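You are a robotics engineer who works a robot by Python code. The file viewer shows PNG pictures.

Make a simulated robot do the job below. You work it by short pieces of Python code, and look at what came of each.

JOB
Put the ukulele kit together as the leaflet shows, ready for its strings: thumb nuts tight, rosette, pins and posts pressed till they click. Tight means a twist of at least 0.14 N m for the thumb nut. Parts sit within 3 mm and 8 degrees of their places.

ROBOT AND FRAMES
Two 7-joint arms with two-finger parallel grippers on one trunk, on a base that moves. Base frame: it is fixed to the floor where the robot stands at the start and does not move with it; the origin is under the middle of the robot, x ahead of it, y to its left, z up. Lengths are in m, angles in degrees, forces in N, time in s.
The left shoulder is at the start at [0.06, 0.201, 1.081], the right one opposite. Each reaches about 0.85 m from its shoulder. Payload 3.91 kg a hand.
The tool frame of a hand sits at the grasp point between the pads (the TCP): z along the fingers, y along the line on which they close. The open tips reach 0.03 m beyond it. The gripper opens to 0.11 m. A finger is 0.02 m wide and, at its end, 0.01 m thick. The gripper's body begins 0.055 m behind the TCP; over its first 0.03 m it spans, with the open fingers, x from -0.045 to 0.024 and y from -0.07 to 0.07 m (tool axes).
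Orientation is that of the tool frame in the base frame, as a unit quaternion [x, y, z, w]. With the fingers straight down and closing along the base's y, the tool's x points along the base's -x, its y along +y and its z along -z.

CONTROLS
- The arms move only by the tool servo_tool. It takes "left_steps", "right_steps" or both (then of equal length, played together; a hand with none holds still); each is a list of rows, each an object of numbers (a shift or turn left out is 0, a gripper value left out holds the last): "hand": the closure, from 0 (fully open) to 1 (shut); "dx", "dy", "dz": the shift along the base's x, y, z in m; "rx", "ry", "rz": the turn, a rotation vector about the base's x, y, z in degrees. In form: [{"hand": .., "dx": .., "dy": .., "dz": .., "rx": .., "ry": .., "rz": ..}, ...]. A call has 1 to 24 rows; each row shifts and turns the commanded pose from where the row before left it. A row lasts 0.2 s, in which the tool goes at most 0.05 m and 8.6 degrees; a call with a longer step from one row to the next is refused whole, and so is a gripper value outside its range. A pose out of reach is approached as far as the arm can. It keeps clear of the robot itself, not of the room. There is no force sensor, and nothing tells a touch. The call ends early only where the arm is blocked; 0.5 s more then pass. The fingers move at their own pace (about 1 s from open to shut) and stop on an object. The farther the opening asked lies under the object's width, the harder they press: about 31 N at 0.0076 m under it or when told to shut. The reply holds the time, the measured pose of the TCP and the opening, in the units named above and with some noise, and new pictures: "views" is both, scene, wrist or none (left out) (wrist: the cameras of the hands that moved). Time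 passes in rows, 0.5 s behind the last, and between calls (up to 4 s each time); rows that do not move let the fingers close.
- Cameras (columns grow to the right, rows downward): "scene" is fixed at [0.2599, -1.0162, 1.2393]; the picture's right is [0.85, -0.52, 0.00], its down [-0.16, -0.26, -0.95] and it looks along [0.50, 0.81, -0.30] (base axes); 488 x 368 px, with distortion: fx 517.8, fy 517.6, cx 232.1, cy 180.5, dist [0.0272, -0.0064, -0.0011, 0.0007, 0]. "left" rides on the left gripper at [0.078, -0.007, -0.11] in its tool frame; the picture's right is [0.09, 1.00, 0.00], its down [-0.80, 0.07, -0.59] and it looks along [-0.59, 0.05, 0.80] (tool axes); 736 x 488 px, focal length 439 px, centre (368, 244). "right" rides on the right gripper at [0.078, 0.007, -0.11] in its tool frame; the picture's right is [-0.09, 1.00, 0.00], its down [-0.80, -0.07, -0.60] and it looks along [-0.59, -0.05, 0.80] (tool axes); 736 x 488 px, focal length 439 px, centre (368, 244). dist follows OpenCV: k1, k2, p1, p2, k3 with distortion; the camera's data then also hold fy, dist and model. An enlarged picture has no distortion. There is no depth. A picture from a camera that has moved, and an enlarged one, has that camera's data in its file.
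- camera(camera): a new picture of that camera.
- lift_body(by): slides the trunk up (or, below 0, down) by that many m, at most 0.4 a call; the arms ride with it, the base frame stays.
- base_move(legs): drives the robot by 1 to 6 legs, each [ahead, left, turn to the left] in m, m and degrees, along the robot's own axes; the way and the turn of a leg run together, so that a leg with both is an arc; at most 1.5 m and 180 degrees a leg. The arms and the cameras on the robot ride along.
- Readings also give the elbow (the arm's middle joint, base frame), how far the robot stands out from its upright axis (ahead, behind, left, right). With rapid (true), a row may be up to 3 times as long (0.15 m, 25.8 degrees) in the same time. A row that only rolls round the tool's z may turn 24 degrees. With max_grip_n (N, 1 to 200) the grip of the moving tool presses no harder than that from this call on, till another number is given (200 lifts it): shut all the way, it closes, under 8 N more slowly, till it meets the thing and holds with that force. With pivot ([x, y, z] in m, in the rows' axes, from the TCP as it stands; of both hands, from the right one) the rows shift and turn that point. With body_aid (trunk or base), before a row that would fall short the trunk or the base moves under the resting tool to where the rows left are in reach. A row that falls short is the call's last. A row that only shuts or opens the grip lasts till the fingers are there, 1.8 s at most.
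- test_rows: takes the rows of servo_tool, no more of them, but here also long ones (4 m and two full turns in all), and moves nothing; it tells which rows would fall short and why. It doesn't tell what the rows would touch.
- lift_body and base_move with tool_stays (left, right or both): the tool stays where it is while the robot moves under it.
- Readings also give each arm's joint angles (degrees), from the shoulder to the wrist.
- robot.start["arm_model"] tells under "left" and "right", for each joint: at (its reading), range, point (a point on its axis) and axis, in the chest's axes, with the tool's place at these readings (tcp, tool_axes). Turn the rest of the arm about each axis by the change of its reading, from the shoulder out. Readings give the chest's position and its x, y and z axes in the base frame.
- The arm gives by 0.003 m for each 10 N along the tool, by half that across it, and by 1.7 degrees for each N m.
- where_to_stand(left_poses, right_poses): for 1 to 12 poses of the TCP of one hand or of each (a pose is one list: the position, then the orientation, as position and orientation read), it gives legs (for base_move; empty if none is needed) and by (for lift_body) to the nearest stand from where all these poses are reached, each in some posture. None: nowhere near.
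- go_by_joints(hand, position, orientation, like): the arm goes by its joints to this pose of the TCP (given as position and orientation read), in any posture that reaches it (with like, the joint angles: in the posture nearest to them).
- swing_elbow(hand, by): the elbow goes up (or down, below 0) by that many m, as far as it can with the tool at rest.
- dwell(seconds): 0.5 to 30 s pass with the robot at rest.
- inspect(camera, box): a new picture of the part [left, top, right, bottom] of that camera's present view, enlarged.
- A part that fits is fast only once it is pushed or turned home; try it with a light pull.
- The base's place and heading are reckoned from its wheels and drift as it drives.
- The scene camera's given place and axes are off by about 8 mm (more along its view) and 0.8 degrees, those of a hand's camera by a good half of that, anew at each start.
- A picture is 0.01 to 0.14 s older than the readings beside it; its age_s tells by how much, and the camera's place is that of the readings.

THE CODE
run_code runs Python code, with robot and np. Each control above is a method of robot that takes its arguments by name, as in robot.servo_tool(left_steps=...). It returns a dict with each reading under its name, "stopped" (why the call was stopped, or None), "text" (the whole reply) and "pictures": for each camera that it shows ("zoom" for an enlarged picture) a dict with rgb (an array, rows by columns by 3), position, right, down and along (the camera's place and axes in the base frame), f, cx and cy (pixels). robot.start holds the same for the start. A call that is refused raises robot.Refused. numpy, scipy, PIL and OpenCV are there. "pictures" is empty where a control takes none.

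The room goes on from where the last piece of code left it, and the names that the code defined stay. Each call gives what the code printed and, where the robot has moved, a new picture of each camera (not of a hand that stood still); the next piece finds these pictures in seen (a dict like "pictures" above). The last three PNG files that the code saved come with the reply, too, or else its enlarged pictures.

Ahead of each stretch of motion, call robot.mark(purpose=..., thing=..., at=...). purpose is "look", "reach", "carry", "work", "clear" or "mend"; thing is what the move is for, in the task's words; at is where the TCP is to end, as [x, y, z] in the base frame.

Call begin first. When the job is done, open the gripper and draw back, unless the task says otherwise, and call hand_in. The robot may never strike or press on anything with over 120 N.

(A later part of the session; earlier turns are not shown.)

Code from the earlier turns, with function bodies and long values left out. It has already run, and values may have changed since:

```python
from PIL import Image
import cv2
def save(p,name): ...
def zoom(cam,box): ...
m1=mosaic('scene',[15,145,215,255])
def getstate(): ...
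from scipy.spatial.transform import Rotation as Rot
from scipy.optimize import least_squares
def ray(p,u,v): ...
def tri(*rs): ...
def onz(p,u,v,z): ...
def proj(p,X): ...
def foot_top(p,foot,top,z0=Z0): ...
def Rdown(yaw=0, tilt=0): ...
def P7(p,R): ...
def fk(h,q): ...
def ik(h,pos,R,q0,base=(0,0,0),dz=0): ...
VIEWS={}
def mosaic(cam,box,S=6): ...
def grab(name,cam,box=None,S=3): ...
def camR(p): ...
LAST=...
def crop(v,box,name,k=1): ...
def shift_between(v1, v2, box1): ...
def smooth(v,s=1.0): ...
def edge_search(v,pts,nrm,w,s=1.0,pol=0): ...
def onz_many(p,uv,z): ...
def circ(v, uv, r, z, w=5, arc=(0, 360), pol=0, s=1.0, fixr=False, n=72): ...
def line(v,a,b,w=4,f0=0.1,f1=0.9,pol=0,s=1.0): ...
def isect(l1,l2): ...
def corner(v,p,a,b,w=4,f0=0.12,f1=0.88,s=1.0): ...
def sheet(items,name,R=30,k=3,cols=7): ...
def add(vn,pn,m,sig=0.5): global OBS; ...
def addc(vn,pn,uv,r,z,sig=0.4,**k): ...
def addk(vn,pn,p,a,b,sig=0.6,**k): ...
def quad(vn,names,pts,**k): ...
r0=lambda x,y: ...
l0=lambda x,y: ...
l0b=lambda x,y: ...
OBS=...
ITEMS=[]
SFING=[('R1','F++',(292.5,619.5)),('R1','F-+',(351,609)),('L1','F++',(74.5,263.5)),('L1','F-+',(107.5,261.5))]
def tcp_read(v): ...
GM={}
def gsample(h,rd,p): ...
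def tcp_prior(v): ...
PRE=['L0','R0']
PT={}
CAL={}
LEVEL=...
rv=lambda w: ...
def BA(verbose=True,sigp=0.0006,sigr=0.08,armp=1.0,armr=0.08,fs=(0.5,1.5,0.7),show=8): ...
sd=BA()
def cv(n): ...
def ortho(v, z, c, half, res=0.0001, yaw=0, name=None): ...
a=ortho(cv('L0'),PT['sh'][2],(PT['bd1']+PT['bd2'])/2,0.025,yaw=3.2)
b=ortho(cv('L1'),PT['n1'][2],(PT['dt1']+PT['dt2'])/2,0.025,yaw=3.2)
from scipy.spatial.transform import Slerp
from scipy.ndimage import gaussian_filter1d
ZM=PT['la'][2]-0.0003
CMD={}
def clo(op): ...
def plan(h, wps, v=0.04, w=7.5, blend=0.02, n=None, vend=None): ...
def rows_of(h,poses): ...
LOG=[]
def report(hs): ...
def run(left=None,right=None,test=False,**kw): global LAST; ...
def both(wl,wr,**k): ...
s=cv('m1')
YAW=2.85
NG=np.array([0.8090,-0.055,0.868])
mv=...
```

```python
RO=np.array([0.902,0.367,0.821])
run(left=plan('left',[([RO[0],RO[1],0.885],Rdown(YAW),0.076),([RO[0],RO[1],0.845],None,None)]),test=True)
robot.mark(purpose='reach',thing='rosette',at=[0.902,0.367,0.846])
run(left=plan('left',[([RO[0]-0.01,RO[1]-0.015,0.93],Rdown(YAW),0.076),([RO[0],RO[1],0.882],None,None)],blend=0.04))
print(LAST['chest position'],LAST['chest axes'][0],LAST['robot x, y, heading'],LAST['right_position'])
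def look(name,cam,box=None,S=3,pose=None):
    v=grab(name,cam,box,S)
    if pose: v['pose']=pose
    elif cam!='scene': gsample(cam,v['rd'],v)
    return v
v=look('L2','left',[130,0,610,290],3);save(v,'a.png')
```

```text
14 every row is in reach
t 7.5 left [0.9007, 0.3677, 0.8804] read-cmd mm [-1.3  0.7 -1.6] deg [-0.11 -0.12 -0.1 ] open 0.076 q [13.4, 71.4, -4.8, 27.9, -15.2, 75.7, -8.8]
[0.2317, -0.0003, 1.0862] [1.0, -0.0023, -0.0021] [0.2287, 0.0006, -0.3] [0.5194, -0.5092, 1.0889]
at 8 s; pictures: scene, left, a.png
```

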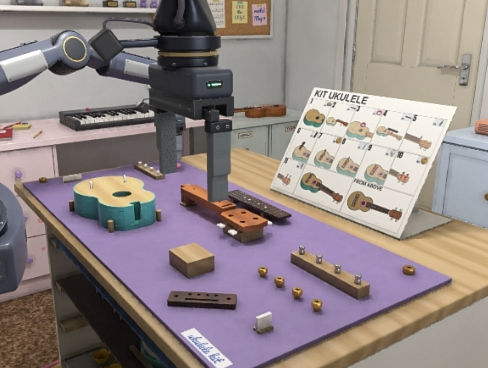

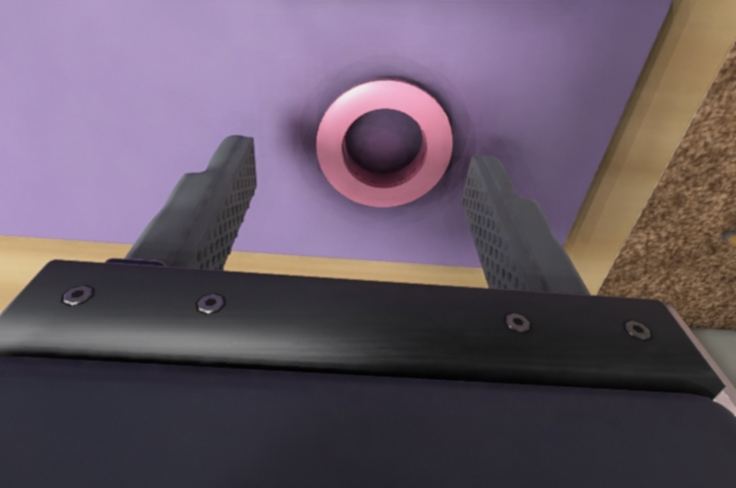

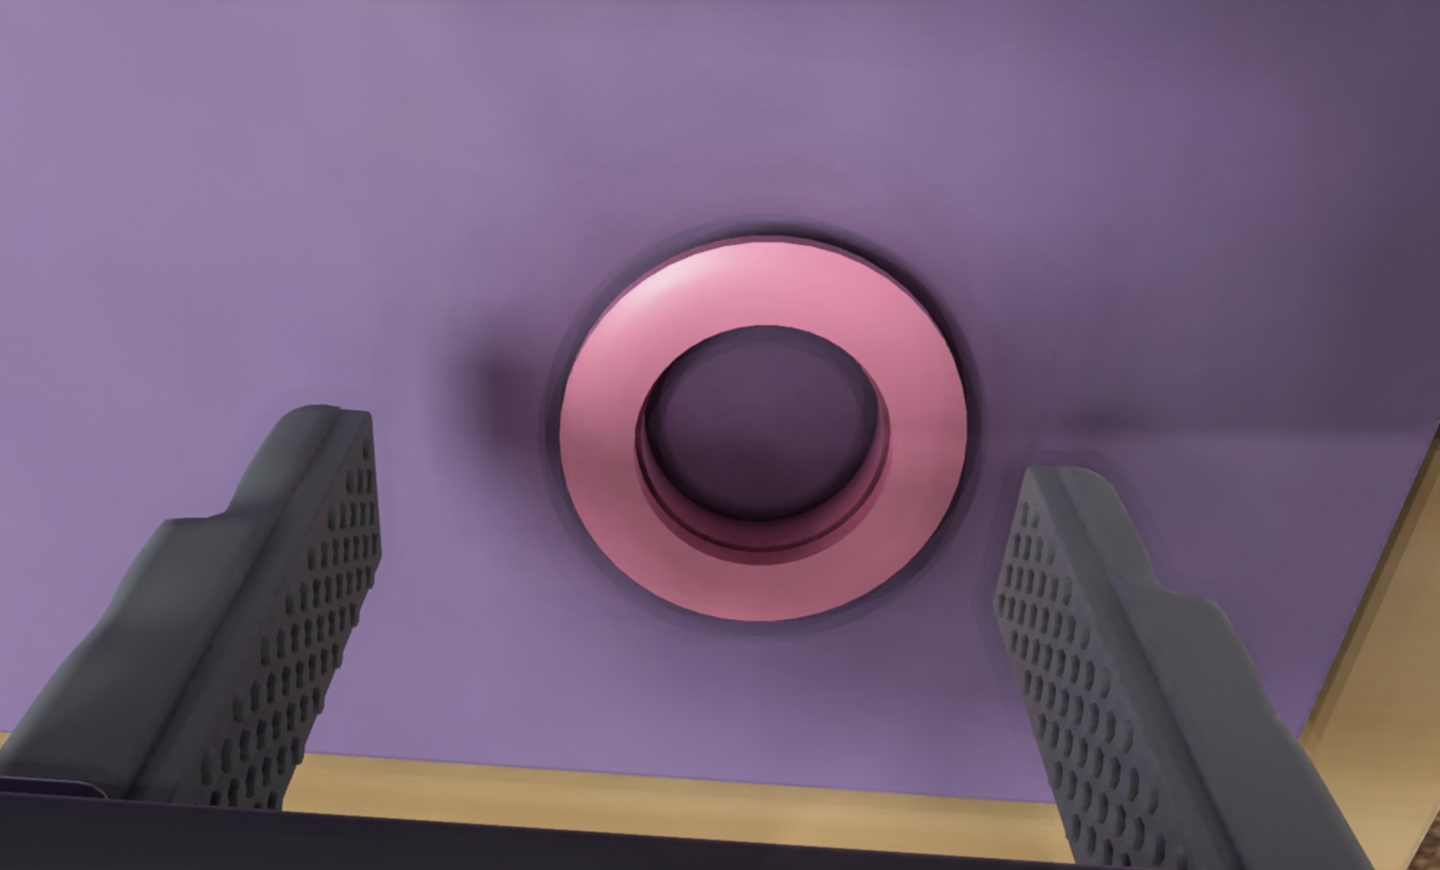

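```python
addc('L2','ro',(763,440),0.018,0.821,w=10,pol=1);addc('m1','ro',(937,120),0.018,0.821,w=4,pol=1)
c=circ(cv('L2'),(763,430),0.0287,0.821,w=8,pol=-1);print(c['C'],c['r'])
addk('L2','F+-',(371,411),(381,555),(342,409),f0=0.25);addk('L2','F--',(381,557),(371,411),(318,715),f0=0.15)
addk('L2','F++',(1028,467),(993,603),(1057,467),f0=0.25);addk('L2','F-+',(993,606),(1028,467),(1050,775),f0=0.15)
sheet(ITEMS,'a.png',R=40,k=3,cols=6);ITEMS=[]
sd=BA()
print(PT['ro'],sd['ro'],PT['la'],PT['sh'],VIEWS['L2']['tcp'][0])
c=circ(cv('L2'),(763,430),0.0287,PT['ro'][2],w=8,pol=-1);print(c['C'],c['r'])
c=circ(cv('L2'),(763,440),0.018,PT['ro'][2],w=8,pol=1);print(c['C'],c['r'])
c=circ(cv('m1'),(937,120),0.0287,PT['ro'][2],w=4,pol=-1);print(c['C'],c['r'])
```

```text
L2 ro d=34.09 rms 0.82 [0.8986 0.3737 0.821 ]
m1 ro d=35.50 rms 0.16 [0.874  0.3374 0.821 ]
[0.905  0.3769 0.821 ] 0.028841853597775323
chi2 27.4 119 it 3
scene [ 4.66  7.22 -0.59  4.66 -4.41 -6.73] [1.7 2.3 1.7 1.3 1.7 1.4]
left [-3.35  2.54 -3.33  1.03 -9.09  1.07] [0.5 0.6 0.9 2.9 2.6 1.8]
right [ 2.76  2.45 -6.74 -1.68  3.59 -3.09] [0.5 0.5 0.9 2.2 2.4 1.6]
odo/finger [-1.97  0.91  1.16 -0.3   0.85  0.3 ] [1.  1.2 1.4 0.1 0.2 0.7]
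armL [-0.09 -0.1  -0.21 -0.16 -0.22  0.07] [0.9 1.  0.9 1.3 1.4 1.2]
armR [ 0.01 -0.01  0.22 -0.12  0.11  0.19] [0.9 1.  0.9 1.3 1.4 1.2]
L1 [-0.04 -0.01 -0.2  -0.01 -0.32 -0.02]
R1 [-0.07 -0.    0.04 -0.29  0.26  0.5 ]
L0 [-0.12  0.02  0.07 -0.14  0.15  0.1 ]
R0 [ 0.07  0.    0.04  0.17 -0.15 -0.32]
L2 [ 0.12 -0.04  0.05 -0.01 -0.04 -0.01]
[('m1', 'bd2', [-0.4, -1.8])]
[0.9055 0.3768 0.819 ] [1.225  1.1864 1.6741] [ 0.5427 -0.4205  0.809 ] [0.6372 0.0655 0.8629] [0.9013 0.3673 0.88  ]
[0.9061 0.377  0.819 ] 0.029169693586482016
[0.9055 0.3768 0.819 ] 0.017703100637880737
[0.9041 0.3735 0.819 ] 0.028894717366185707
at 8 s; pictures: a.png
```

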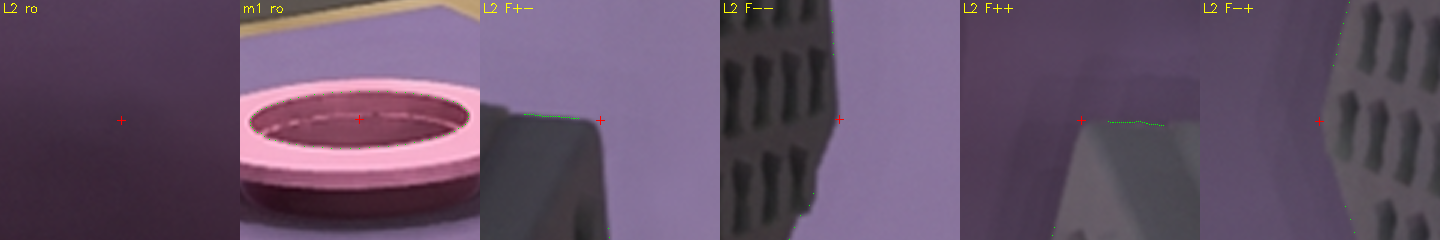

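```python
def coax(C,circles,segs,ws=(6,3,2),fixz=(),fixr=(),s=1.0,name=None,k=2,fixc=False):
    # circles {name:[r,z]}; segs [(view,circle,a0,a1,pol)]
    C=np.array(C[:2],float);circles={a:list(b) for a,b in circles.items()};names=list(circles)
    for w in ws:
        data=[]
        for v,cn,a0,a1,pol in segs:
            th=np.radians(np.linspace(a0,a1,max(8,int(abs(a1-a0)/4))));r,z=circles[cn]
            U=np.stack([np.cos(th),np.sin(th),0*th],1);T=np.stack([-np.sin(th),np.cos(th),0*th],1);C3=np.r_[C,z]
            p=proj(v,C3+r*U);t=proj(v,C3+r*U+1e-5*T)-p;t/=np.linalg.norm(t,axis=1)[:,None]
            nr=np.stack([t[:,1],-t[:,0]],1);nr*=np.sign(((p-proj(v,C3))*nr).sum(1))[:,None]
            e,g=edge_search(v,p,nr,w,s,pol);data.append((v,cn,U,nr,e,np.minimum(g/np.median(g),1)))
        x0=np.r_[C,np.ravel([circles[n] for n in names])]*1000
        def f(x,split=False):
            out=[]
            for v,cn,U,nr,e,wt in data:
                i=2+2*names.index(cn);out.append(((proj(v,np.array([x[0],x[1],x[i+1]])/1000+x[i]/1000*U)-e)*nr).sum(1)*wt)
            if split: return out
            wp=np.full(len(x),0.01)
            if fixc: wp[:2]=300
            for n in fixr: wp[2+2*names.index(n)]=300
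            for n in fixz: wp[3+2*names.index(n)]=300
            return np.concatenate(out+[(x-x0)*wp])
        sol=least_squares(lambda d:f(x0+d),np.zeros(len(x0)),loss='cauchy',f_scale=0.7);x=x0+sol.x
        for i,n in enumerate(names):
            if n not in fixr: circles[n][0]=x[2+2*i]/1000
            if n not in fixz: circles[n][1]=x[3+2*i]/1000
        if not fixc: C=x[:2]/1000
    rms=[round(float(np.median(abs(o))),2) for o in f(x,True)]
    if name:
        tiles=[];done=[]
        for v,*_ in data:
            if any(v is d for d in done): continue
            done.append(v);E=np.concatenate([d[4] for d in data if d[0] is v]);th=np.radians(np.arange(0,360,3));U=np.stack([np.cos(th),np.sin(th),0*th],1)
            cur=np.concatenate([proj(v,np.r_[C,circles[n][1]]+circles[n][0]*U) for n in names]);lo=cur.min(0);hi=cur.max(0);c=(lo+hi)/2;kk=560/(max(hi-lo)*1.25)
            M=np.array([[kk,0,280-kk*c[0]],[0,kk,280-kk*c[1]]]);t=cv2.warpAffine(v['rgb'],M,(560,560),flags=cv2.INTER_CUBIC)
            for q in cur: cv2.circle(t,tuple(int(round(a)) for a in M@[*q,1]),0,(255,0,0),-1)
            for q in E: cv2.circle(t,tuple(int(round(a)) for a in M@[*q,1]),1,(0,255,0),-1)
            tiles.append(t)
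        Image.fromarray(np.hstack(tiles)).save(name)
    print('C',C,{n:('d%.2f'%(c[0]*2000),'z%.4f'%c[1]) for n,c in circles.items()},rms)
    return C,circles
s=cv('m1');l=cv('L2')
C,cc=coax([0.906,0.377],{'in':[0.0185,0.819],'out':[0.029,0.818],'low':[0.029,0.815],'bot':[0.0185,0.8087]},
 [(s,'in',0,360,1),(l,'in',110,250,1),(l,'out',-80,80,-1),(s,'out',-20,150,-1),(s,'low',170,310,-1),(l,'low',140,220,-1),(l,'bot',-60,60,1)],name='a.png')
```

```text
C [0.9064 0.3771] {'in': ('d36.95', 'z0.8188'), 'out': ('d58.97', 'z0.8178'), 'low': ('d56.59', 'z0.8146'), 'bot': ('d35.56', 'z0.8069')} [0.37, 0.12, 0.25, 0.14, 0.17, 0.57, 0.13]
at 8 s; pictures: a.png
```

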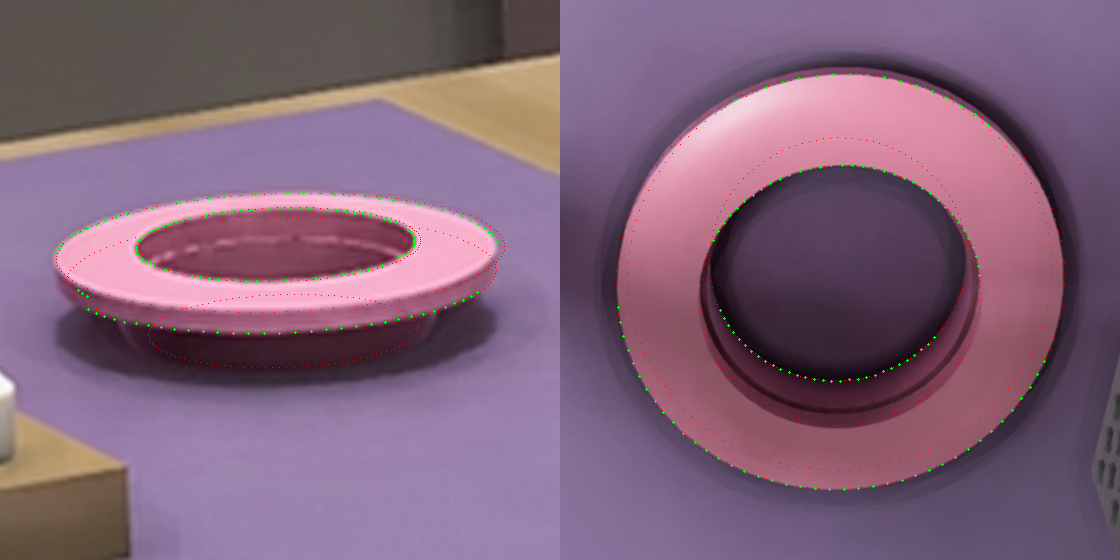

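```python
OBS=[o for o in OBS if o[1]!='ro']
add('L2','ro',proj(l,np.r_[C,cc['in'][1]]),0.8);add('m1','ro',proj(s,np.r_[C,cc['in'][1]]),0.6);ITEMS=[]
off=CMD['left'][0]-VIEWS['L2']['tcp'][0];print(off)
tgt=np.array([0.9062,0.377,0.8433])+off
robot.mark(purpose='reach',thing='rosette',at=tgt.tolist())
pl=plan('left',[(tgt+[0,0,0.018],None,None),(tgt,None,None)],v=0.015,blend=0.01)
pl+= [(pl[-1][0],pl[-1][1],pl[-1][2]),(pl[-1][0],pl[-1][1],1.0)]
run(left=pl,max_grip_n=16)
v=look('L3','left',[230,80,500,290],3);save(v,'a.png')
```

```text
[ 0.0007 -0.0003  0.002 ]
t 11.8 left [0.905, 0.378, 0.8438] read-cmd mm [-1.9  1.3 -1.5] deg [-0.01  0.34 -0.1 ] open 0.0134 q [15.5, 77.9, -4.8, 20.2, -15.0, 76.8, -10.6]
at 12 s; pictures: scene, left, a.png
```

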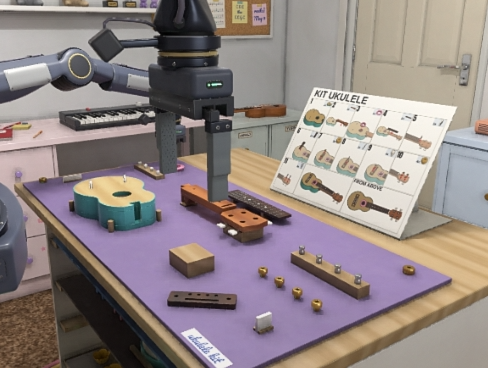

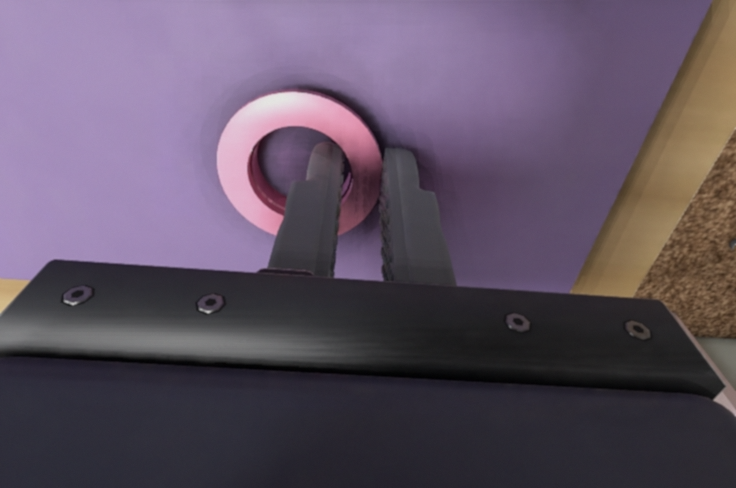

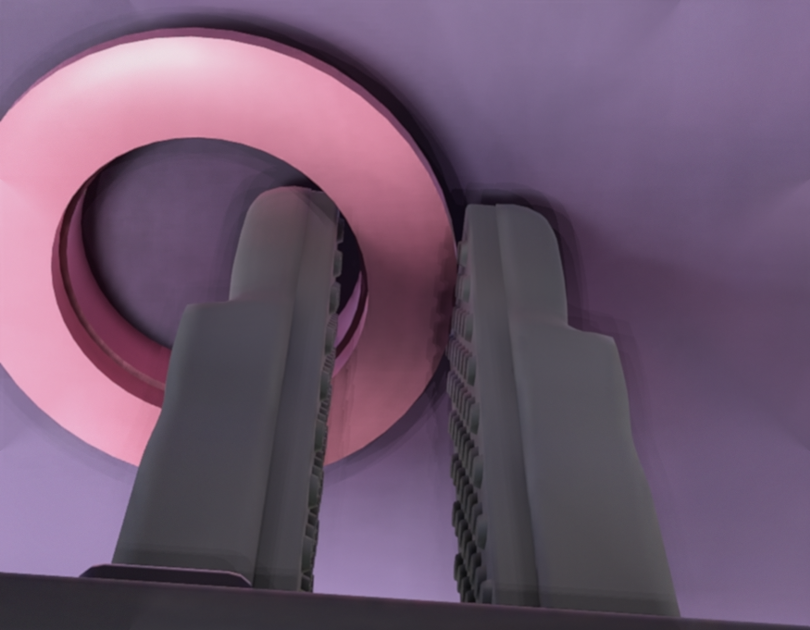

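```python
v=look('L3','left',[200,70,470,290],4)
l=cv('L3');print(l['tcp'][0])
def fitpose(C,ax,circles,segs,ws=(10,5,3,2),name=None,s=1.0,axw=0.0,zw=0.0):
    # rigid stack of circles {name:(r,h)} along axis; segs [(view,circle,a0,a1,pol)]
    x=np.r_[np.array(C)*1000,ax[0]/ax[2]*100,ax[1]/ax[2]*100];x00=x.copy()
    def pts(x,cn,th):
        n=np.array([x[3]/100,x[4]/100,1]);n/=np.linalg.norm(n);a=np.array([1,0,0])-n*n[0];a/=np.linalg.norm(a);b=np.cross(n,a)
        r,h=circles[cn];return x[:3]/1000+n*h+r*(np.outer(np.cos(th),a)+np.outer(np.sin(th),b))
    for w in ws:
        data=[]
        for v,cn,a0,a1,pol in segs:
            th=np.radians(np.linspace(a0,a1,max(8,int(abs(a1-a0)/3))));p=proj(v,pts(x,cn,th));t=proj(v,pts(x,cn,th+1e-3))-p;t/=np.linalg.norm(t,axis=1)[:,None]
            nr=np.stack([t[:,1],-t[:,0]],1);nr*=np.sign(((p-proj(v,pts(x,cn,th+np.pi)))*nr).sum(1))[:,None]
            e,g=edge_search(v,p,nr,w,s,pol);data.append((v,cn,th,nr,e,np.minimum(g/np.median(g),1)))
        f=lambda y:[((proj(v,pts(y,cn,th))-e)*nr).sum(1)*wt for v,cn,th,nr,e,wt in data]
        x0=x.copy();x=x0+least_squares(lambda d:np.concatenate(f(x0+d)+[(x0+d-x00)[3:]*axw,(x0+d-x00)[2:3]*zw,d*1e-3]),np.zeros(5),loss='cauchy' if not(axw or zw) else 'soft_l1',f_scale=1.0).x
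    if name:
        tiles=[];done=[]
        for v,*_ in data:
            if any(v is d for d in done): continue
            done.append(v);E=np.concatenate([d[4] for d in data if d[0] is v]);th=np.radians(np.arange(0,360,3))
            cur=np.concatenate([proj(v,pts(x,n,th)) for n in circles]);lo=cur.min(0);hi=cur.max(0);c=(lo+hi)/2;kk=640/(max(hi-lo)*1.25)
            M=np.array([[kk,0,320-kk*c[0]],[0,kk,320-kk*c[1]]]);t=cv2.warpAffine(v['rgb'],M,(640,640),flags=cv2.INTER_CUBIC)
            for q in cur: cv2.circle(t,tuple(int(round(a)) for a in M@[*q,1]),0,(255,0,0),-1)
            for q in E: cv2.circle(t,tuple(int(round(a)) for a in M@[*q,1]),1,(0,255,0),-1)
            tiles.append(t)
        Image.fromarray(np.hstack(tiles)).save(name)
    n=np.array([x[3]/100,x[4]/100,1]);n/=np.linalg.norm(n)
    print('pose',x[:3]/1000,'tilt deg',np.degrees(n[:2]).round(2),[round(float(np.median(abs(o))),2) for o in f(x)])
    return x[:3]/1000,n
l2=cv('L2')
ROS={'in':(0.0183,0),'out':(0.0293,-0.001),'low':(0.0293,-0.004)}
fitpose([0.9064,0.3771,0.8188],[0,0,1],ROS,[(l2,'in',110,250,1),(l2,'out',-100,100,-1),(l2,'out',120,240,-1)])
C0=onz(l,400,390,0.8188);print(C0)
Cr,nr_=fitpose(C0,[0,0,1],ROS,[(l,'in',120,250,1),(l,'out',-130,-20,-1),(l,'out',120,230,-1)],ws=(25,10,4,2),name='a.png')
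save(v,'b.png')
```

```text
[0.9054 0.3775 0.8429]
pose [0.9063 0.3771 0.8191] tilt deg [-0.6   0.05] [0.71, 0.1, 1.29]
[0.9038 0.3554 0.8188]
code24:15: RuntimeWarning: divide by zero encountered in divide
  e,g=edge_search(v,p,nr,w,s,pol);data.append((v,cn,th,nr,e,np.minimum(g/np.median(g),1)))
code24:15: RuntimeWarning: invalid value encountered in divide
  e,g=edge_search(v,p,nr,w,s,pol);data.append((v,cn,th,nr,e,np.minimum(g/np.median(g),1)))
Traceback (most recent call last):
  File "code24", line 36, in <module>
    Cr,nr_=fitpose(C0,[0,0,1],ROS,[(l,'in',120,250,1),(l,'out',-130,-20,-1),(l,'out',120,230,-1)],ws=(25,10,4,2),name='a.png')
           ~~~~~~~^^^^^^^^^^^^^^^^^^^^^^^^^^^^^^^^^^^^^^^^^^^^^^^^^^^^^^^^^^^^^^^^^^^^^^^^^^^^^^^^^^^^^^^^^^^^^^^^^^^^^^^^^^^^
  File "code24", line 17, in fitpose
    x0=x.copy();x=x0+least_squares(lambda d:np.concatenate(f(x0+d)+[(x0+d-x00)[3:]*axw,(x0+d-x00)[2:3]*zw,d*1e-3]),np.zeros(5),loss='cauchy' if not(axw or zw) else 'soft_l1',f_scale=1.0).x
                     ~~~~~~~~~~~~~^^^^^^^^^^^^^^^^^^^^^^^^^^^^^^^^^^^^^^^^^^^^^^^^^^^^^^^^^^^^^^^^^^^^^^^^^^^^^^^^^^^^^^^^^^^^^^^^^^^^^^^^^^^^^^^^^^^^^^^^^^^^^^^^^^^^^^^^^^^^^^^^^^^^^^^^
ValueError: Residuals are not finite in the initial point.
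at 12 s; pictures: 213_zoom.png, 214_zoom.png, 215_zoom.png
```

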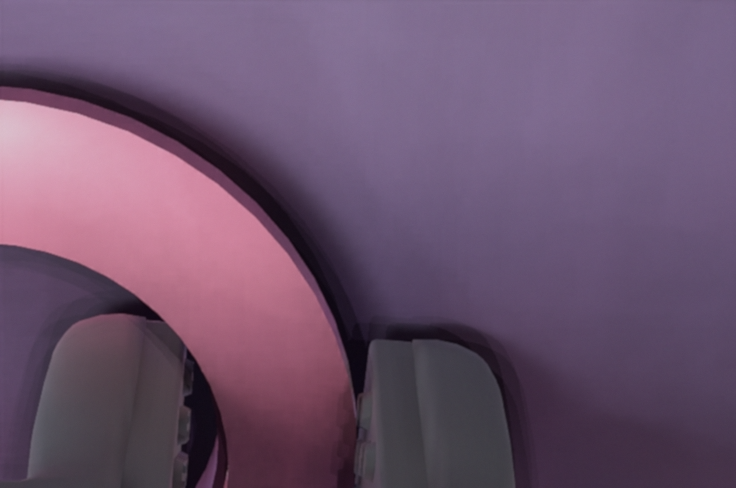

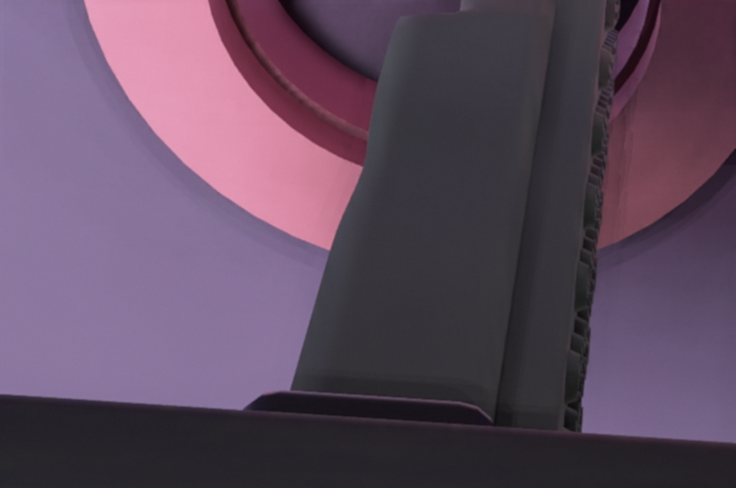

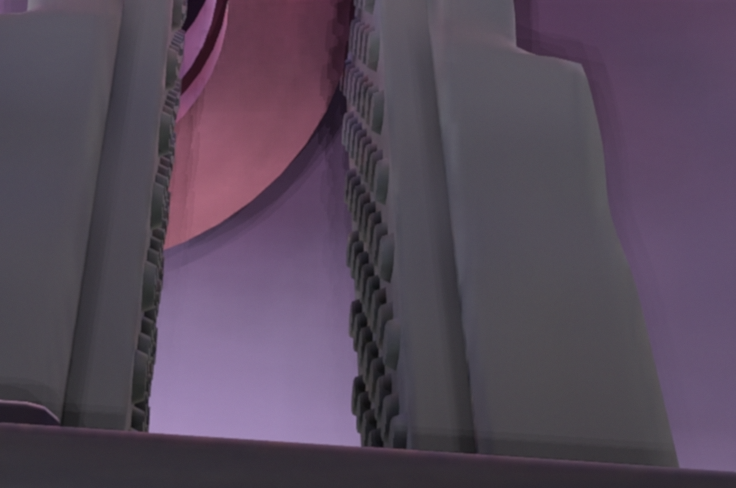

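```python
_es=edge_search
def edge_search(v,pts,nrm,w,s=1.0,pol=0,_es=_es):
    e,g=_es(v,pts,nrm,w,s,pol);return e,g+1e-3
c=circ(l,(400,385),0.029,0.818,w=20,arc=((-130,-40),(130,230)),pol=-1);print(c['C'],c['r'],c['rms'])
Cr,nr_=fitpose(np.r_[c['C'][:2],0.819],[0,0,1],ROS,[(l,'in',120,250,1),(l,'out',-130,-40,-1),(l,'out',120,230,-1),(l,'out',30,60,-1)],ws=(14,6,3,2),name='a.png')
save(v,'b.png')
```

```text
[0.907  0.3556 0.818 ] 0.029170554811749974 0.21455198992656888
pose [0.9074 0.3553 0.818 ] tilt deg [-1.2  -0.38] [1.12, 0.43, 1.15, 0.47]
at 12 s; pictures: a.png, b.png
```

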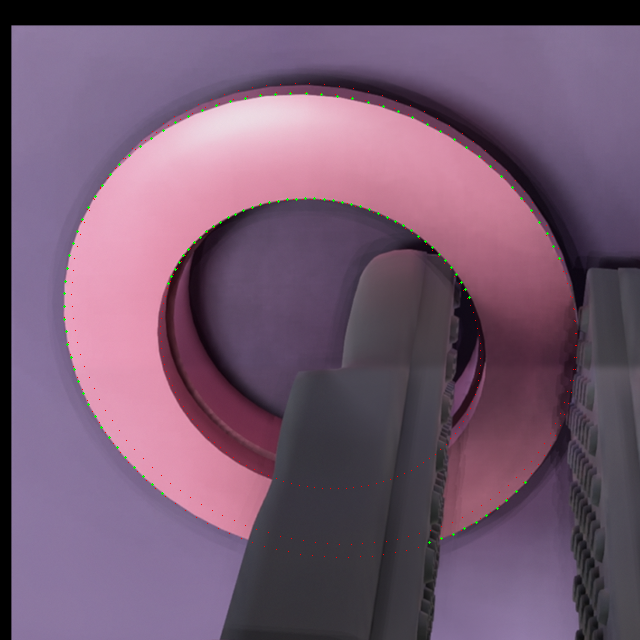

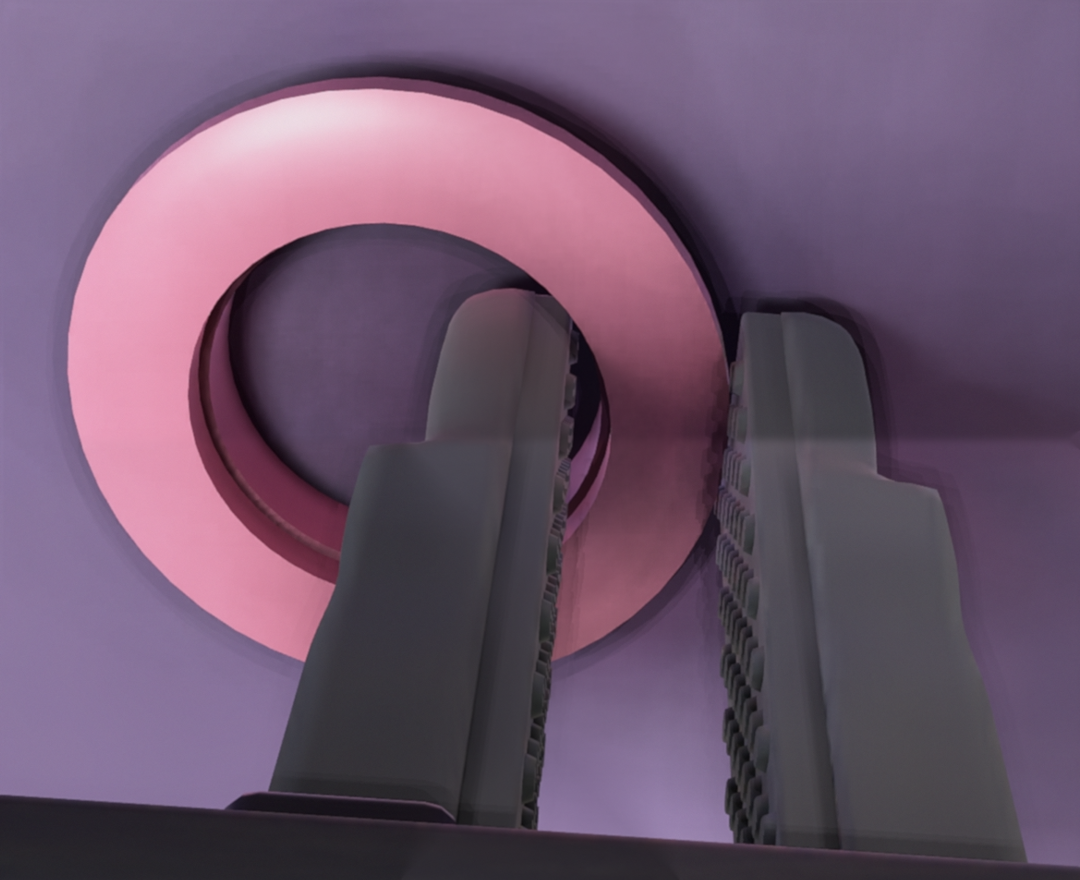

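```python
robot.mark(purpose='carry',thing='rosette',at=[0.645,0.085,0.97])
run(left=plan('left',[(CMD['left'][0]+[-0.005,-0.003,0.06],None,None),([0.645,0.085,0.97],None,None)],blend=0.04))
robot.mark(purpose='reach',thing='neck',at=NG.tolist())
run(right=plan('right',[([0.77,-0.12,0.97],Rdown(80),0.07),(NG+[0,0,0.05],Rdown(90+YAW),0.07)],blend=0.04))
print(LAST['chest position'],LAST['chest axes'][0],LAST['robot x, y, heading'],LAST['left_position'],LAST['left_opening'])
v=look('R2','right',[130,0,610,320],3);save(v,'a.png')
v=look('L4','left',[0,0,640,290],3);crop(v,[0,0,1920,870],'b.png',0.8)
```

```text
t 15.6 left [0.642, 0.0832, 0.9688] read-cmd mm [-3.  -1.8 -1.2] deg [ 0.23  0.01 -0.1 ] open 0.0134 q [-27.3, 32.5, -7.5, 108.5, -19.9, 48.3, 38.0]
t 19.8 right [0.81, -0.0541, 0.9156] read-cmd mm [ 1.   0.9 -2.4] deg [ 0.16  0.17 -0.1 ] open 0.07 q [-3.4, 61.9, 24.3, 67.7, -44.4, 67.2, -53.1]
[0.2318, -0.0003, 1.0856] [1.0, -0.0022, -0.0024] [0.2287, 0.0006, -0.3] [0.6417, 0.0858, 0.9687] 0.0133
at 20 s; pictures: scene, right, left, a.png, b.png
```

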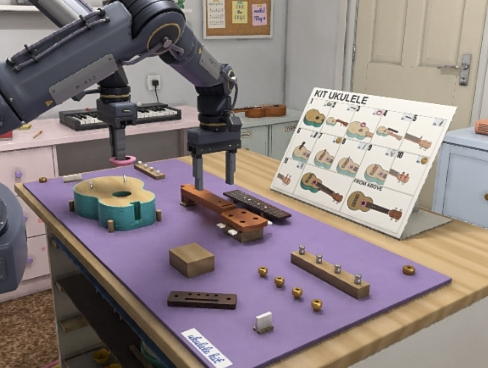

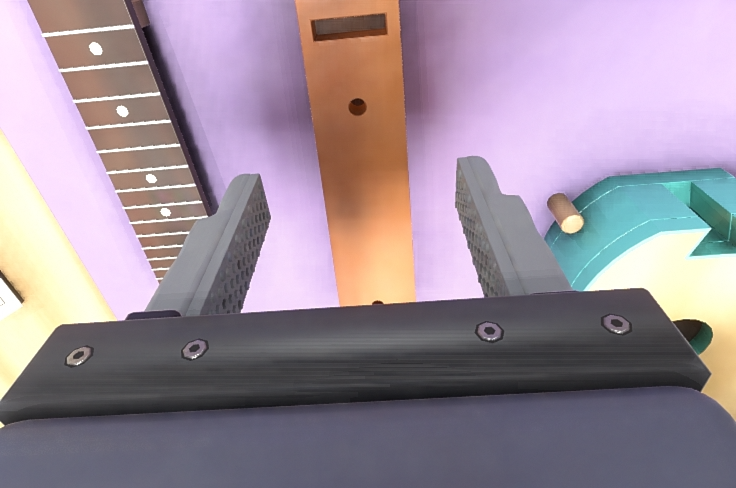

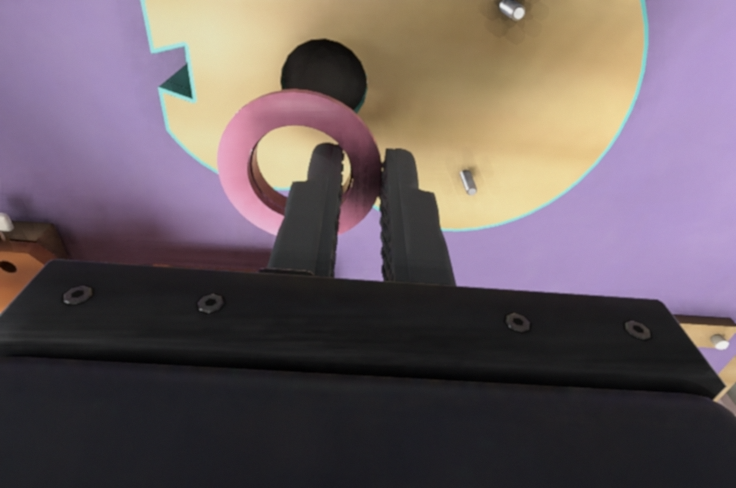

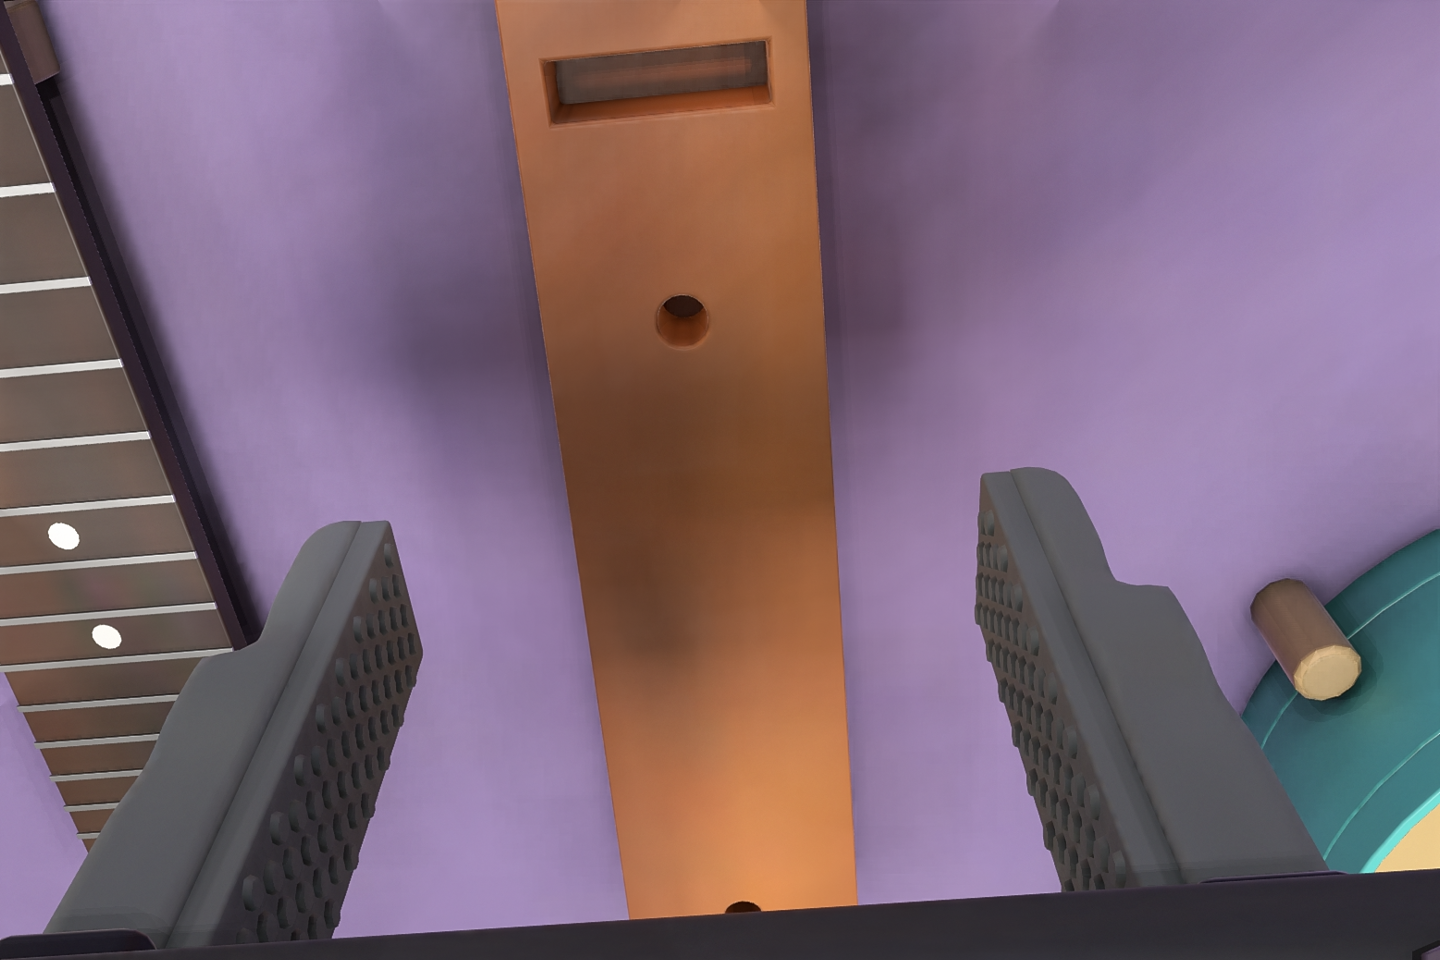

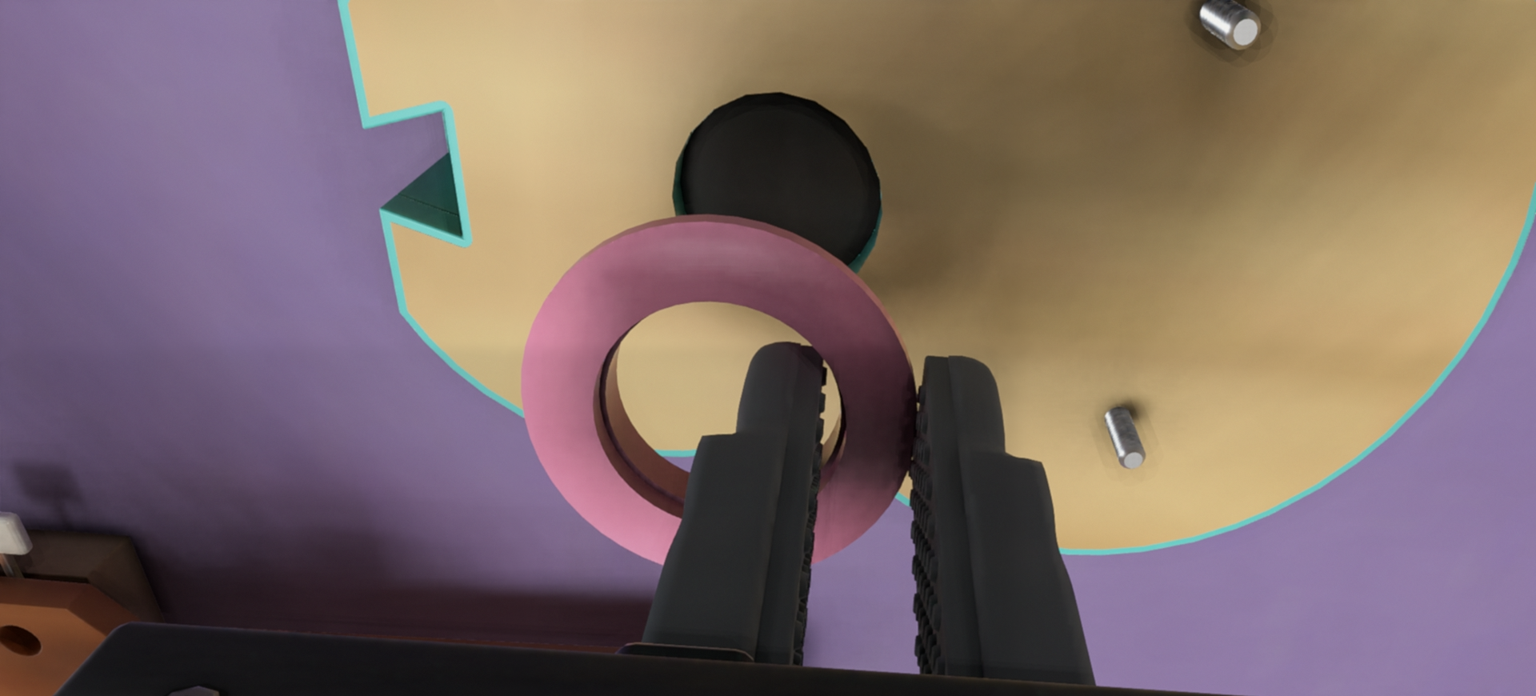

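```python
v=look('R2a','right',[60,20,200,230],3,pose='R2');v=look('R2b','right',[540,160,736,300],3,pose='R2')
def auto(vn,pn,r,pol=1,w=10,sig=0.5,**k):
    c=cv(vn);m=circ(c,proj(c,PT[pn]),r,PT[pn][2],w=w,pol=pol,**k);print('   d mm',((m['C']-PT[pn])*1000).round(2),end=' ');add(vn,pn,m,sig)
PT['n2']=onz(cv('m2'),*[o for o in OBS if o[:2]==('m2','n2')][0][2],PT['n1'][2])
auto('R2','n2',0.0033)
for p in ['d1','d2','d3','d4']: auto('R2a',p,0.0025,pol=-1)
auto('L4','st1',0.002,pol=-1,w=8);auto('L4','st2',0.002,pol=-1,w=6);auto('L4','sh',0.0212,arc=(100,250),w=10,sig=1.0,fixr=True)
addk('R2','F+-',(387,520),(423,657),(360,521),f0=0.25);addk('R2','F--',(423,659),(387,520),(375,815),f0=0.15)
addk('R2','F++',(981,474),(975,620),(1010,472),f0=0.25);addk('R2','F-+',(975,622),(981,474),(1025,785),f0=0.15)
q=lambda x,y:(x/0.8,y/0.8)
add('L4','bd1',q(442,111),1.5);add('L4','bd2',q(461.5,237),1.5);addk('L4','bc2',q(400,314),q(380,210),q(440,362),sig=1.2,w=3,f1=0.6)
sheet(ITEMS,'a.png',R=40,k=2,cols=8);ITEMS=[]
save(VIEWS['R2b'],'b.png')
LEVEL.append((['n1','n2'],0.1))
sd=BA(sigp=0.0008)
for p in ['la','sh','st1','st2','n1','n2','dt1','dt2','bd1','bd2','d1','d4','ro']: print(p,PT[p],sd[p].round(1))
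```

```text
d mm [1.11 0.5  0.  ] R2 n2 d=7.02 rms 0.52 [ 0.811  -0.0752  0.8554]
   d mm [0.27 0.72 0.  ] R2a d1 d=9.26 rms 0.47 [ 0.917  -0.013   0.8278]
   d mm [2.19 1.42 0.  ] R2a d2 d=4.44 rms 0.09 [ 0.9199 -0.0325  0.8278]
   d mm [1.96 0.96 0.  ] R2a d3 d=3.94 rms 0.10 [ 0.9214 -0.0681  0.8278]
   d mm [2.2  0.78 0.  ] R2a d4 d=4.52 rms 0.06 [ 0.923  -0.0954  0.8278]
   d mm [-1.03  0.11  0.  ] L4 st1 d=4.81 rms 0.54 [0.5907 0.1436 0.882 ]
   d mm [-0.47  0.53  0.  ] L4 st2 d=3.96 rms 0.12 [0.6749 0.1482 0.8819]
   d mm [-1.07  0.04  0.  ] L4 sh d=42.40 rms 0.33 [0.6361 0.0655 0.8629]
chi2 74.0 150 it 7
scene [ 4.64  6.89 -0.85  4.89 -6.   -6.2 ] [1.5 2.  1.5 1.  1.4 1.2]
left [ -2.91   2.9   -3.66   0.86 -10.52   0.41] [0.4 0.5 0.8 2.4 2.3 1.6]
right [ 2.55  3.03 -6.02 -1.13  1.15 -2.73] [0.4 0.4 0.8 1.8 1.9 1.4]
odo/finger [-2.12  0.6   1.44 -0.3   0.79  0.29] [1.  1.2 1.4 0.1 0.1 0.7]
armL [ 0.29 -0.05 -0.2  -0.3  -0.29  0.33] [0.8 0.9 0.8 1.3 1.4 1.2]
armR [-0.36 -0.06  0.21  0.35  0.73 -0.13] [0.8 0.9 0.8 1.3 1.3 1.2]
L1 [-0.46  0.11  0.13 -0.09 -0.47 -0.28]
R1 [ 0.04 -0.1   0.43 -0.27  0.52  1.62]
L0 [-0.15 -0.16 -0.15 -0.04  0.38 -0.03]
R0 [ 0.07  0.19 -0.    0.14 -0.03  0.04]
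L2 [ 0.14 -0.05  0.06 -0.01 -0.03 -0.  ]
R2 [-0.34 -0.12 -0.29  0.48  0.24 -1.79]
L4 [ 0.65  0.06 -0.18 -0.17 -0.17  0.64]
[('m2', 'd1', [-1.6, 0.4]), ('L1', 'd1', [-1.1, -2.0]), ('m1', 'bd2', [-0.0, -1.9]), ('m1', 'bc1', [-0.2, -1.7]), ('m1', 'bd1', [-1.2, -1.1]), ('R2a', 'd1', [-1.8, 0.8])]
la [ 0.5432 -0.4203  0.8092] [1.  1.  1.3]
sh [0.6371 0.0655 0.8634] [0.8 0.9 1.1]
st1 [0.5917 0.1433 0.8825] [0.9 0.9 1.2]
st2 [0.6755 0.1479 0.8825] [0.9 0.9 1.2]
n1 [0.8043 0.034  0.8561] [0.9 0.9 1.2]
n2 [ 0.8101 -0.0756  0.8561] [0.9 0.9 1.2]
dt1 [0.7902 0.0771 0.856 ] [0.9 0.9 1.2]
dt2 [0.8139 0.0784 0.856 ] [0.9 0.9 1.2]
bd1 [ 0.6284 -0.0007  0.8631] [0.9 0.9 1.2]
bd2 [0.653  0.0006 0.8631] [0.9 0.9 1.2]
d1 [ 0.916  -0.0137  0.8287] [1.  1.  1.2]
d4 [ 0.9212 -0.0959  0.8288] [1.  0.9 1.2]
ro [0.9063 0.3773 0.8199] [1.1 1.2 1.4]
at 20 s; pictures: a.png, b.png
```

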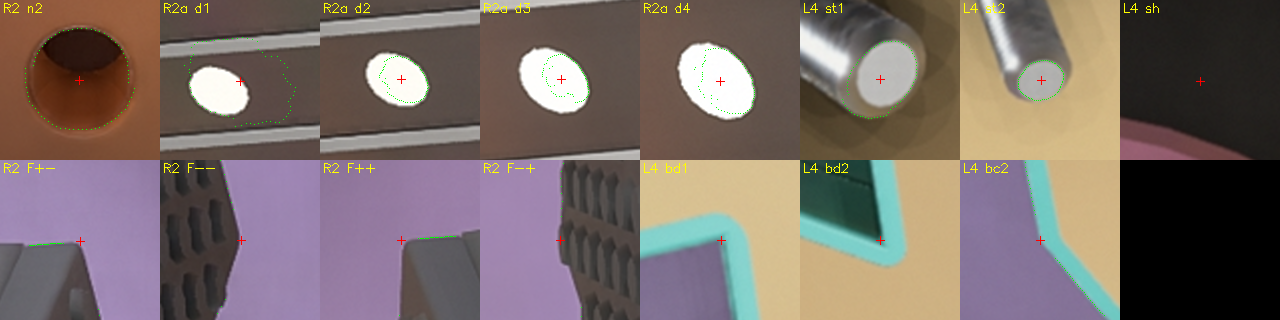

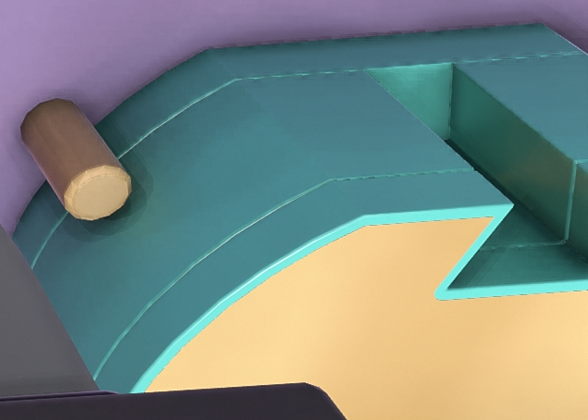

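```python
def blob(v,uv,R,bright=True):
    u0,v0=[int(round(a)) for a in uv];l=max(u0-R,0);t=max(v0-R,0)
    g=cv2.cvtColor(v['rgb'][t:v0+R,l:u0+R],cv2.COLOR_RGB2GRAY);g=cv2.GaussianBlur(g,(0,0),1)
    th,b=cv2.threshold(g,0,255,cv2.THRESH_OTSU+(cv2.THRESH_BINARY if bright else cv2.THRESH_BINARY_INV))
    b=cv2.morphologyEx(b,cv2.MORPH_OPEN,np.ones((3,3),np.uint8))
    n,lab,st,cen=cv2.connectedComponentsWithStats(b);d=np.linalg.norm(cen[1:]+[l,t]-uv,axis=1)+1e3*(st[1:,4]<20)
    return cen[1+d.argmin()]+[l,t]
def auto(vn,pn,r,pol=1,w=4,sig=0.5,R=35,uv=None,**k):
    c=cv(vn)
    if uv is None: uv=proj(c,PT[pn]);uv=blob(c,uv,R,pol<0) if R else uv
    m=circ(c,uv,r,PT[pn][2],w=w,pol=pol,**k);print('   d mm',((m['C']-PT[pn])*1000).round(2),end=' ');add(vn,pn,m,sig)
for p in ['d1','d2','d3','d4']: auto('R2a',p,0.0025,pol=-1)
auto('L4','st1',0.002,pol=-1,uv=q(1245,31.5),w=3)
auto('R2','n2',0.0034,uv=(682,321),w=4,pol=0)
add('R2b','bd2',(447,289),1.5);add('R2b','bc2',(363,215),2)
sheet(ITEMS,'a.png',R=40,k=2,cols=8);ITEMS=[]
sd=BA(sigp=0.0008)
for p in ['la','sh','st1','st2','n1','n2','dt1','dt2','bd1','bd2','d1','d4','ro']: print(p,PT[p],sd[p].round(1))
print('tcp',VIEWS['R2']['tcp'][0],CMD['right'][0],VIEWS['L4']['tcp'][0],CMD['left'][0])
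r2=cv('R2');zn=PT['n2'][2]
e1=line(r2,(500,30),(625,900));e2=line(r2,(807,30),(857,890))
E=[[onz(r2,*q_,zn) for q_ in e[:2]] for e in (e1,e2)];print(E)
for e in E: print(np.degrees(np.arctan2(e[0][0]-e[1][0],e[1][1]-e[0][1])))
xs=[np.interp(-0.055,[e[0][1],e[1][1]],[e[0][0],e[1][0]]) for e in E];print(xs,np.mean(xs))
print('tool yaw',np.degrees(np.arctan2(VIEWS['R2']['tcp'][1][1,1],VIEWS['R2']['tcp'][1][0,1])),VIEWS['R2']['tcp'][1][:,2])
ortho(r2,zn,[0.811,-0.095],0.025,yaw=YAW,name='b.png',res=0.07e-3)
```

```text
d mm [1.87 0.78 0.  ] R2a d1 d=5.04 rms 0.08 [ 0.9179 -0.0129  0.8287]
   d mm [0.47 0.09 0.  ] R2a d2 d=5.03 rms 0.07 [ 0.9187 -0.0333  0.8287]
   d mm [0.59 0.06 0.  ] R2a d3 d=5.04 rms 0.08 [ 0.9203 -0.0687  0.8287]
   d mm [ 0.32 -0.01  0.  ] R2a d4 d=5.03 rms 0.11 [ 0.9215 -0.0959  0.8288]
   d mm [-0.4  0.3  0. ] L4 st1 d=4.02 rms 0.07 [0.5913 0.1436 0.8825]
   d mm [ 0.01 -0.01  0.  ] R2 n2 d=6.98 rms 0.51 [ 0.8101 -0.0756  0.8561]
chi2 35.4 154 it 3
scene [ 4.72  7.4  -1.5   5.77 -5.43 -6.6 ] [1.5 2.  1.5 1.  1.3 1.2]
left [ -3.05   2.93  -3.39   0.82 -10.55   0.72] [0.4 0.4 0.8 2.3 2.3 1.5]
right [ 2.08  2.65 -5.97 -2.98  3.38 -3.63] [0.4 0.3 0.8 1.6 1.7 1.4]
odo/finger [-1.98  0.66  1.49 -0.33  0.7   0.28] [1.  1.2 1.4 0.1 0.1 0.7]
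armL [ 0.41 -0.02 -0.1  -0.09 -0.31 -0.02] [0.8 0.8 0.8 1.3 1.4 1.2]
armR [-0.48 -0.1   0.12 -0.34 -0.22 -0.  ] [0.8 0.8 0.8 1.2 1.2 1.2]
L1 [-0.43 -0.05  0.09  0.14 -0.27 -0.25]
R1 [ 0.07 -0.03  0.48 -0.17  0.06  0.54]
L0 [-0.31  0.01  0.02 -0.11  0.21 -0.01]
R0 [ 0.23  0.01  0.24  0.22 -0.37 -0.35]
L2 [ 0.21 -0.07  0.09 -0.01 -0.04 -0.01]
L4 [ 0.79  0.1  -0.26 -0.11 -0.21  0.25]
R2 [-0.6  -0.05 -0.64 -0.39  0.08 -0.19]
[('m1', 'bd2', [-0.1, -2.1]), ('m1', 'bc1', [-0.3, -1.8]), ('m1', 'bd1', [-1.1, -1.2])]
la [ 0.543  -0.42    0.8092] [1.  1.  1.3]
sh [0.6373 0.0657 0.8637] [0.8 0.9 1.1]
st1 [0.5917 0.1435 0.883 ] [0.9 0.9 1.2]
st2 [0.6756 0.1478 0.8829] [0.9 0.9 1.2]
n1 [0.8043 0.034  0.8563] [0.9 0.9 1.2]
n2 [ 0.8098 -0.0759  0.8563] [0.9 0.9 1.2]
dt1 [0.7901 0.077  0.8563] [0.9 0.9 1.2]
dt2 [0.8138 0.0784 0.8563] [0.9 0.9 1.2]
bd1 [ 0.6285 -0.0003  0.8633] [0.9 0.9 1.1]
bd2 [0.653  0.0009 0.8633] [0.8 0.9 1.1]
d1 [ 0.9168 -0.0133  0.8288] [1.  1.  1.2]
d4 [ 0.9209 -0.0958  0.8288] [1.  0.9 1.2]
ro [0.9064 0.3772 0.8203] [1.1 1.2 1.4]
tcp [ 0.8097 -0.0551  0.9157] [ 0.809 -0.055  0.918] [0.6426 0.0861 0.9685] [0.645 0.085 0.97 ]
[[array([ 0.8295, -0.1111,  0.8563]), array([0.8253, 0.0292, 0.8563])], [array([ 0.7933, -0.1098,  0.8563]), array([0.7838, 0.0286, 0.8563])]]
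1.717447213107003
3.9258488063199275
[np.float64(0.8278453523032439), np.float64(0.7895351059298423)] 0.8086902291165431
tool yaw -177.26986534787196 [-0.0034  0.003  -1.    ]
at 20 s; pictures: a.png, b.png
```

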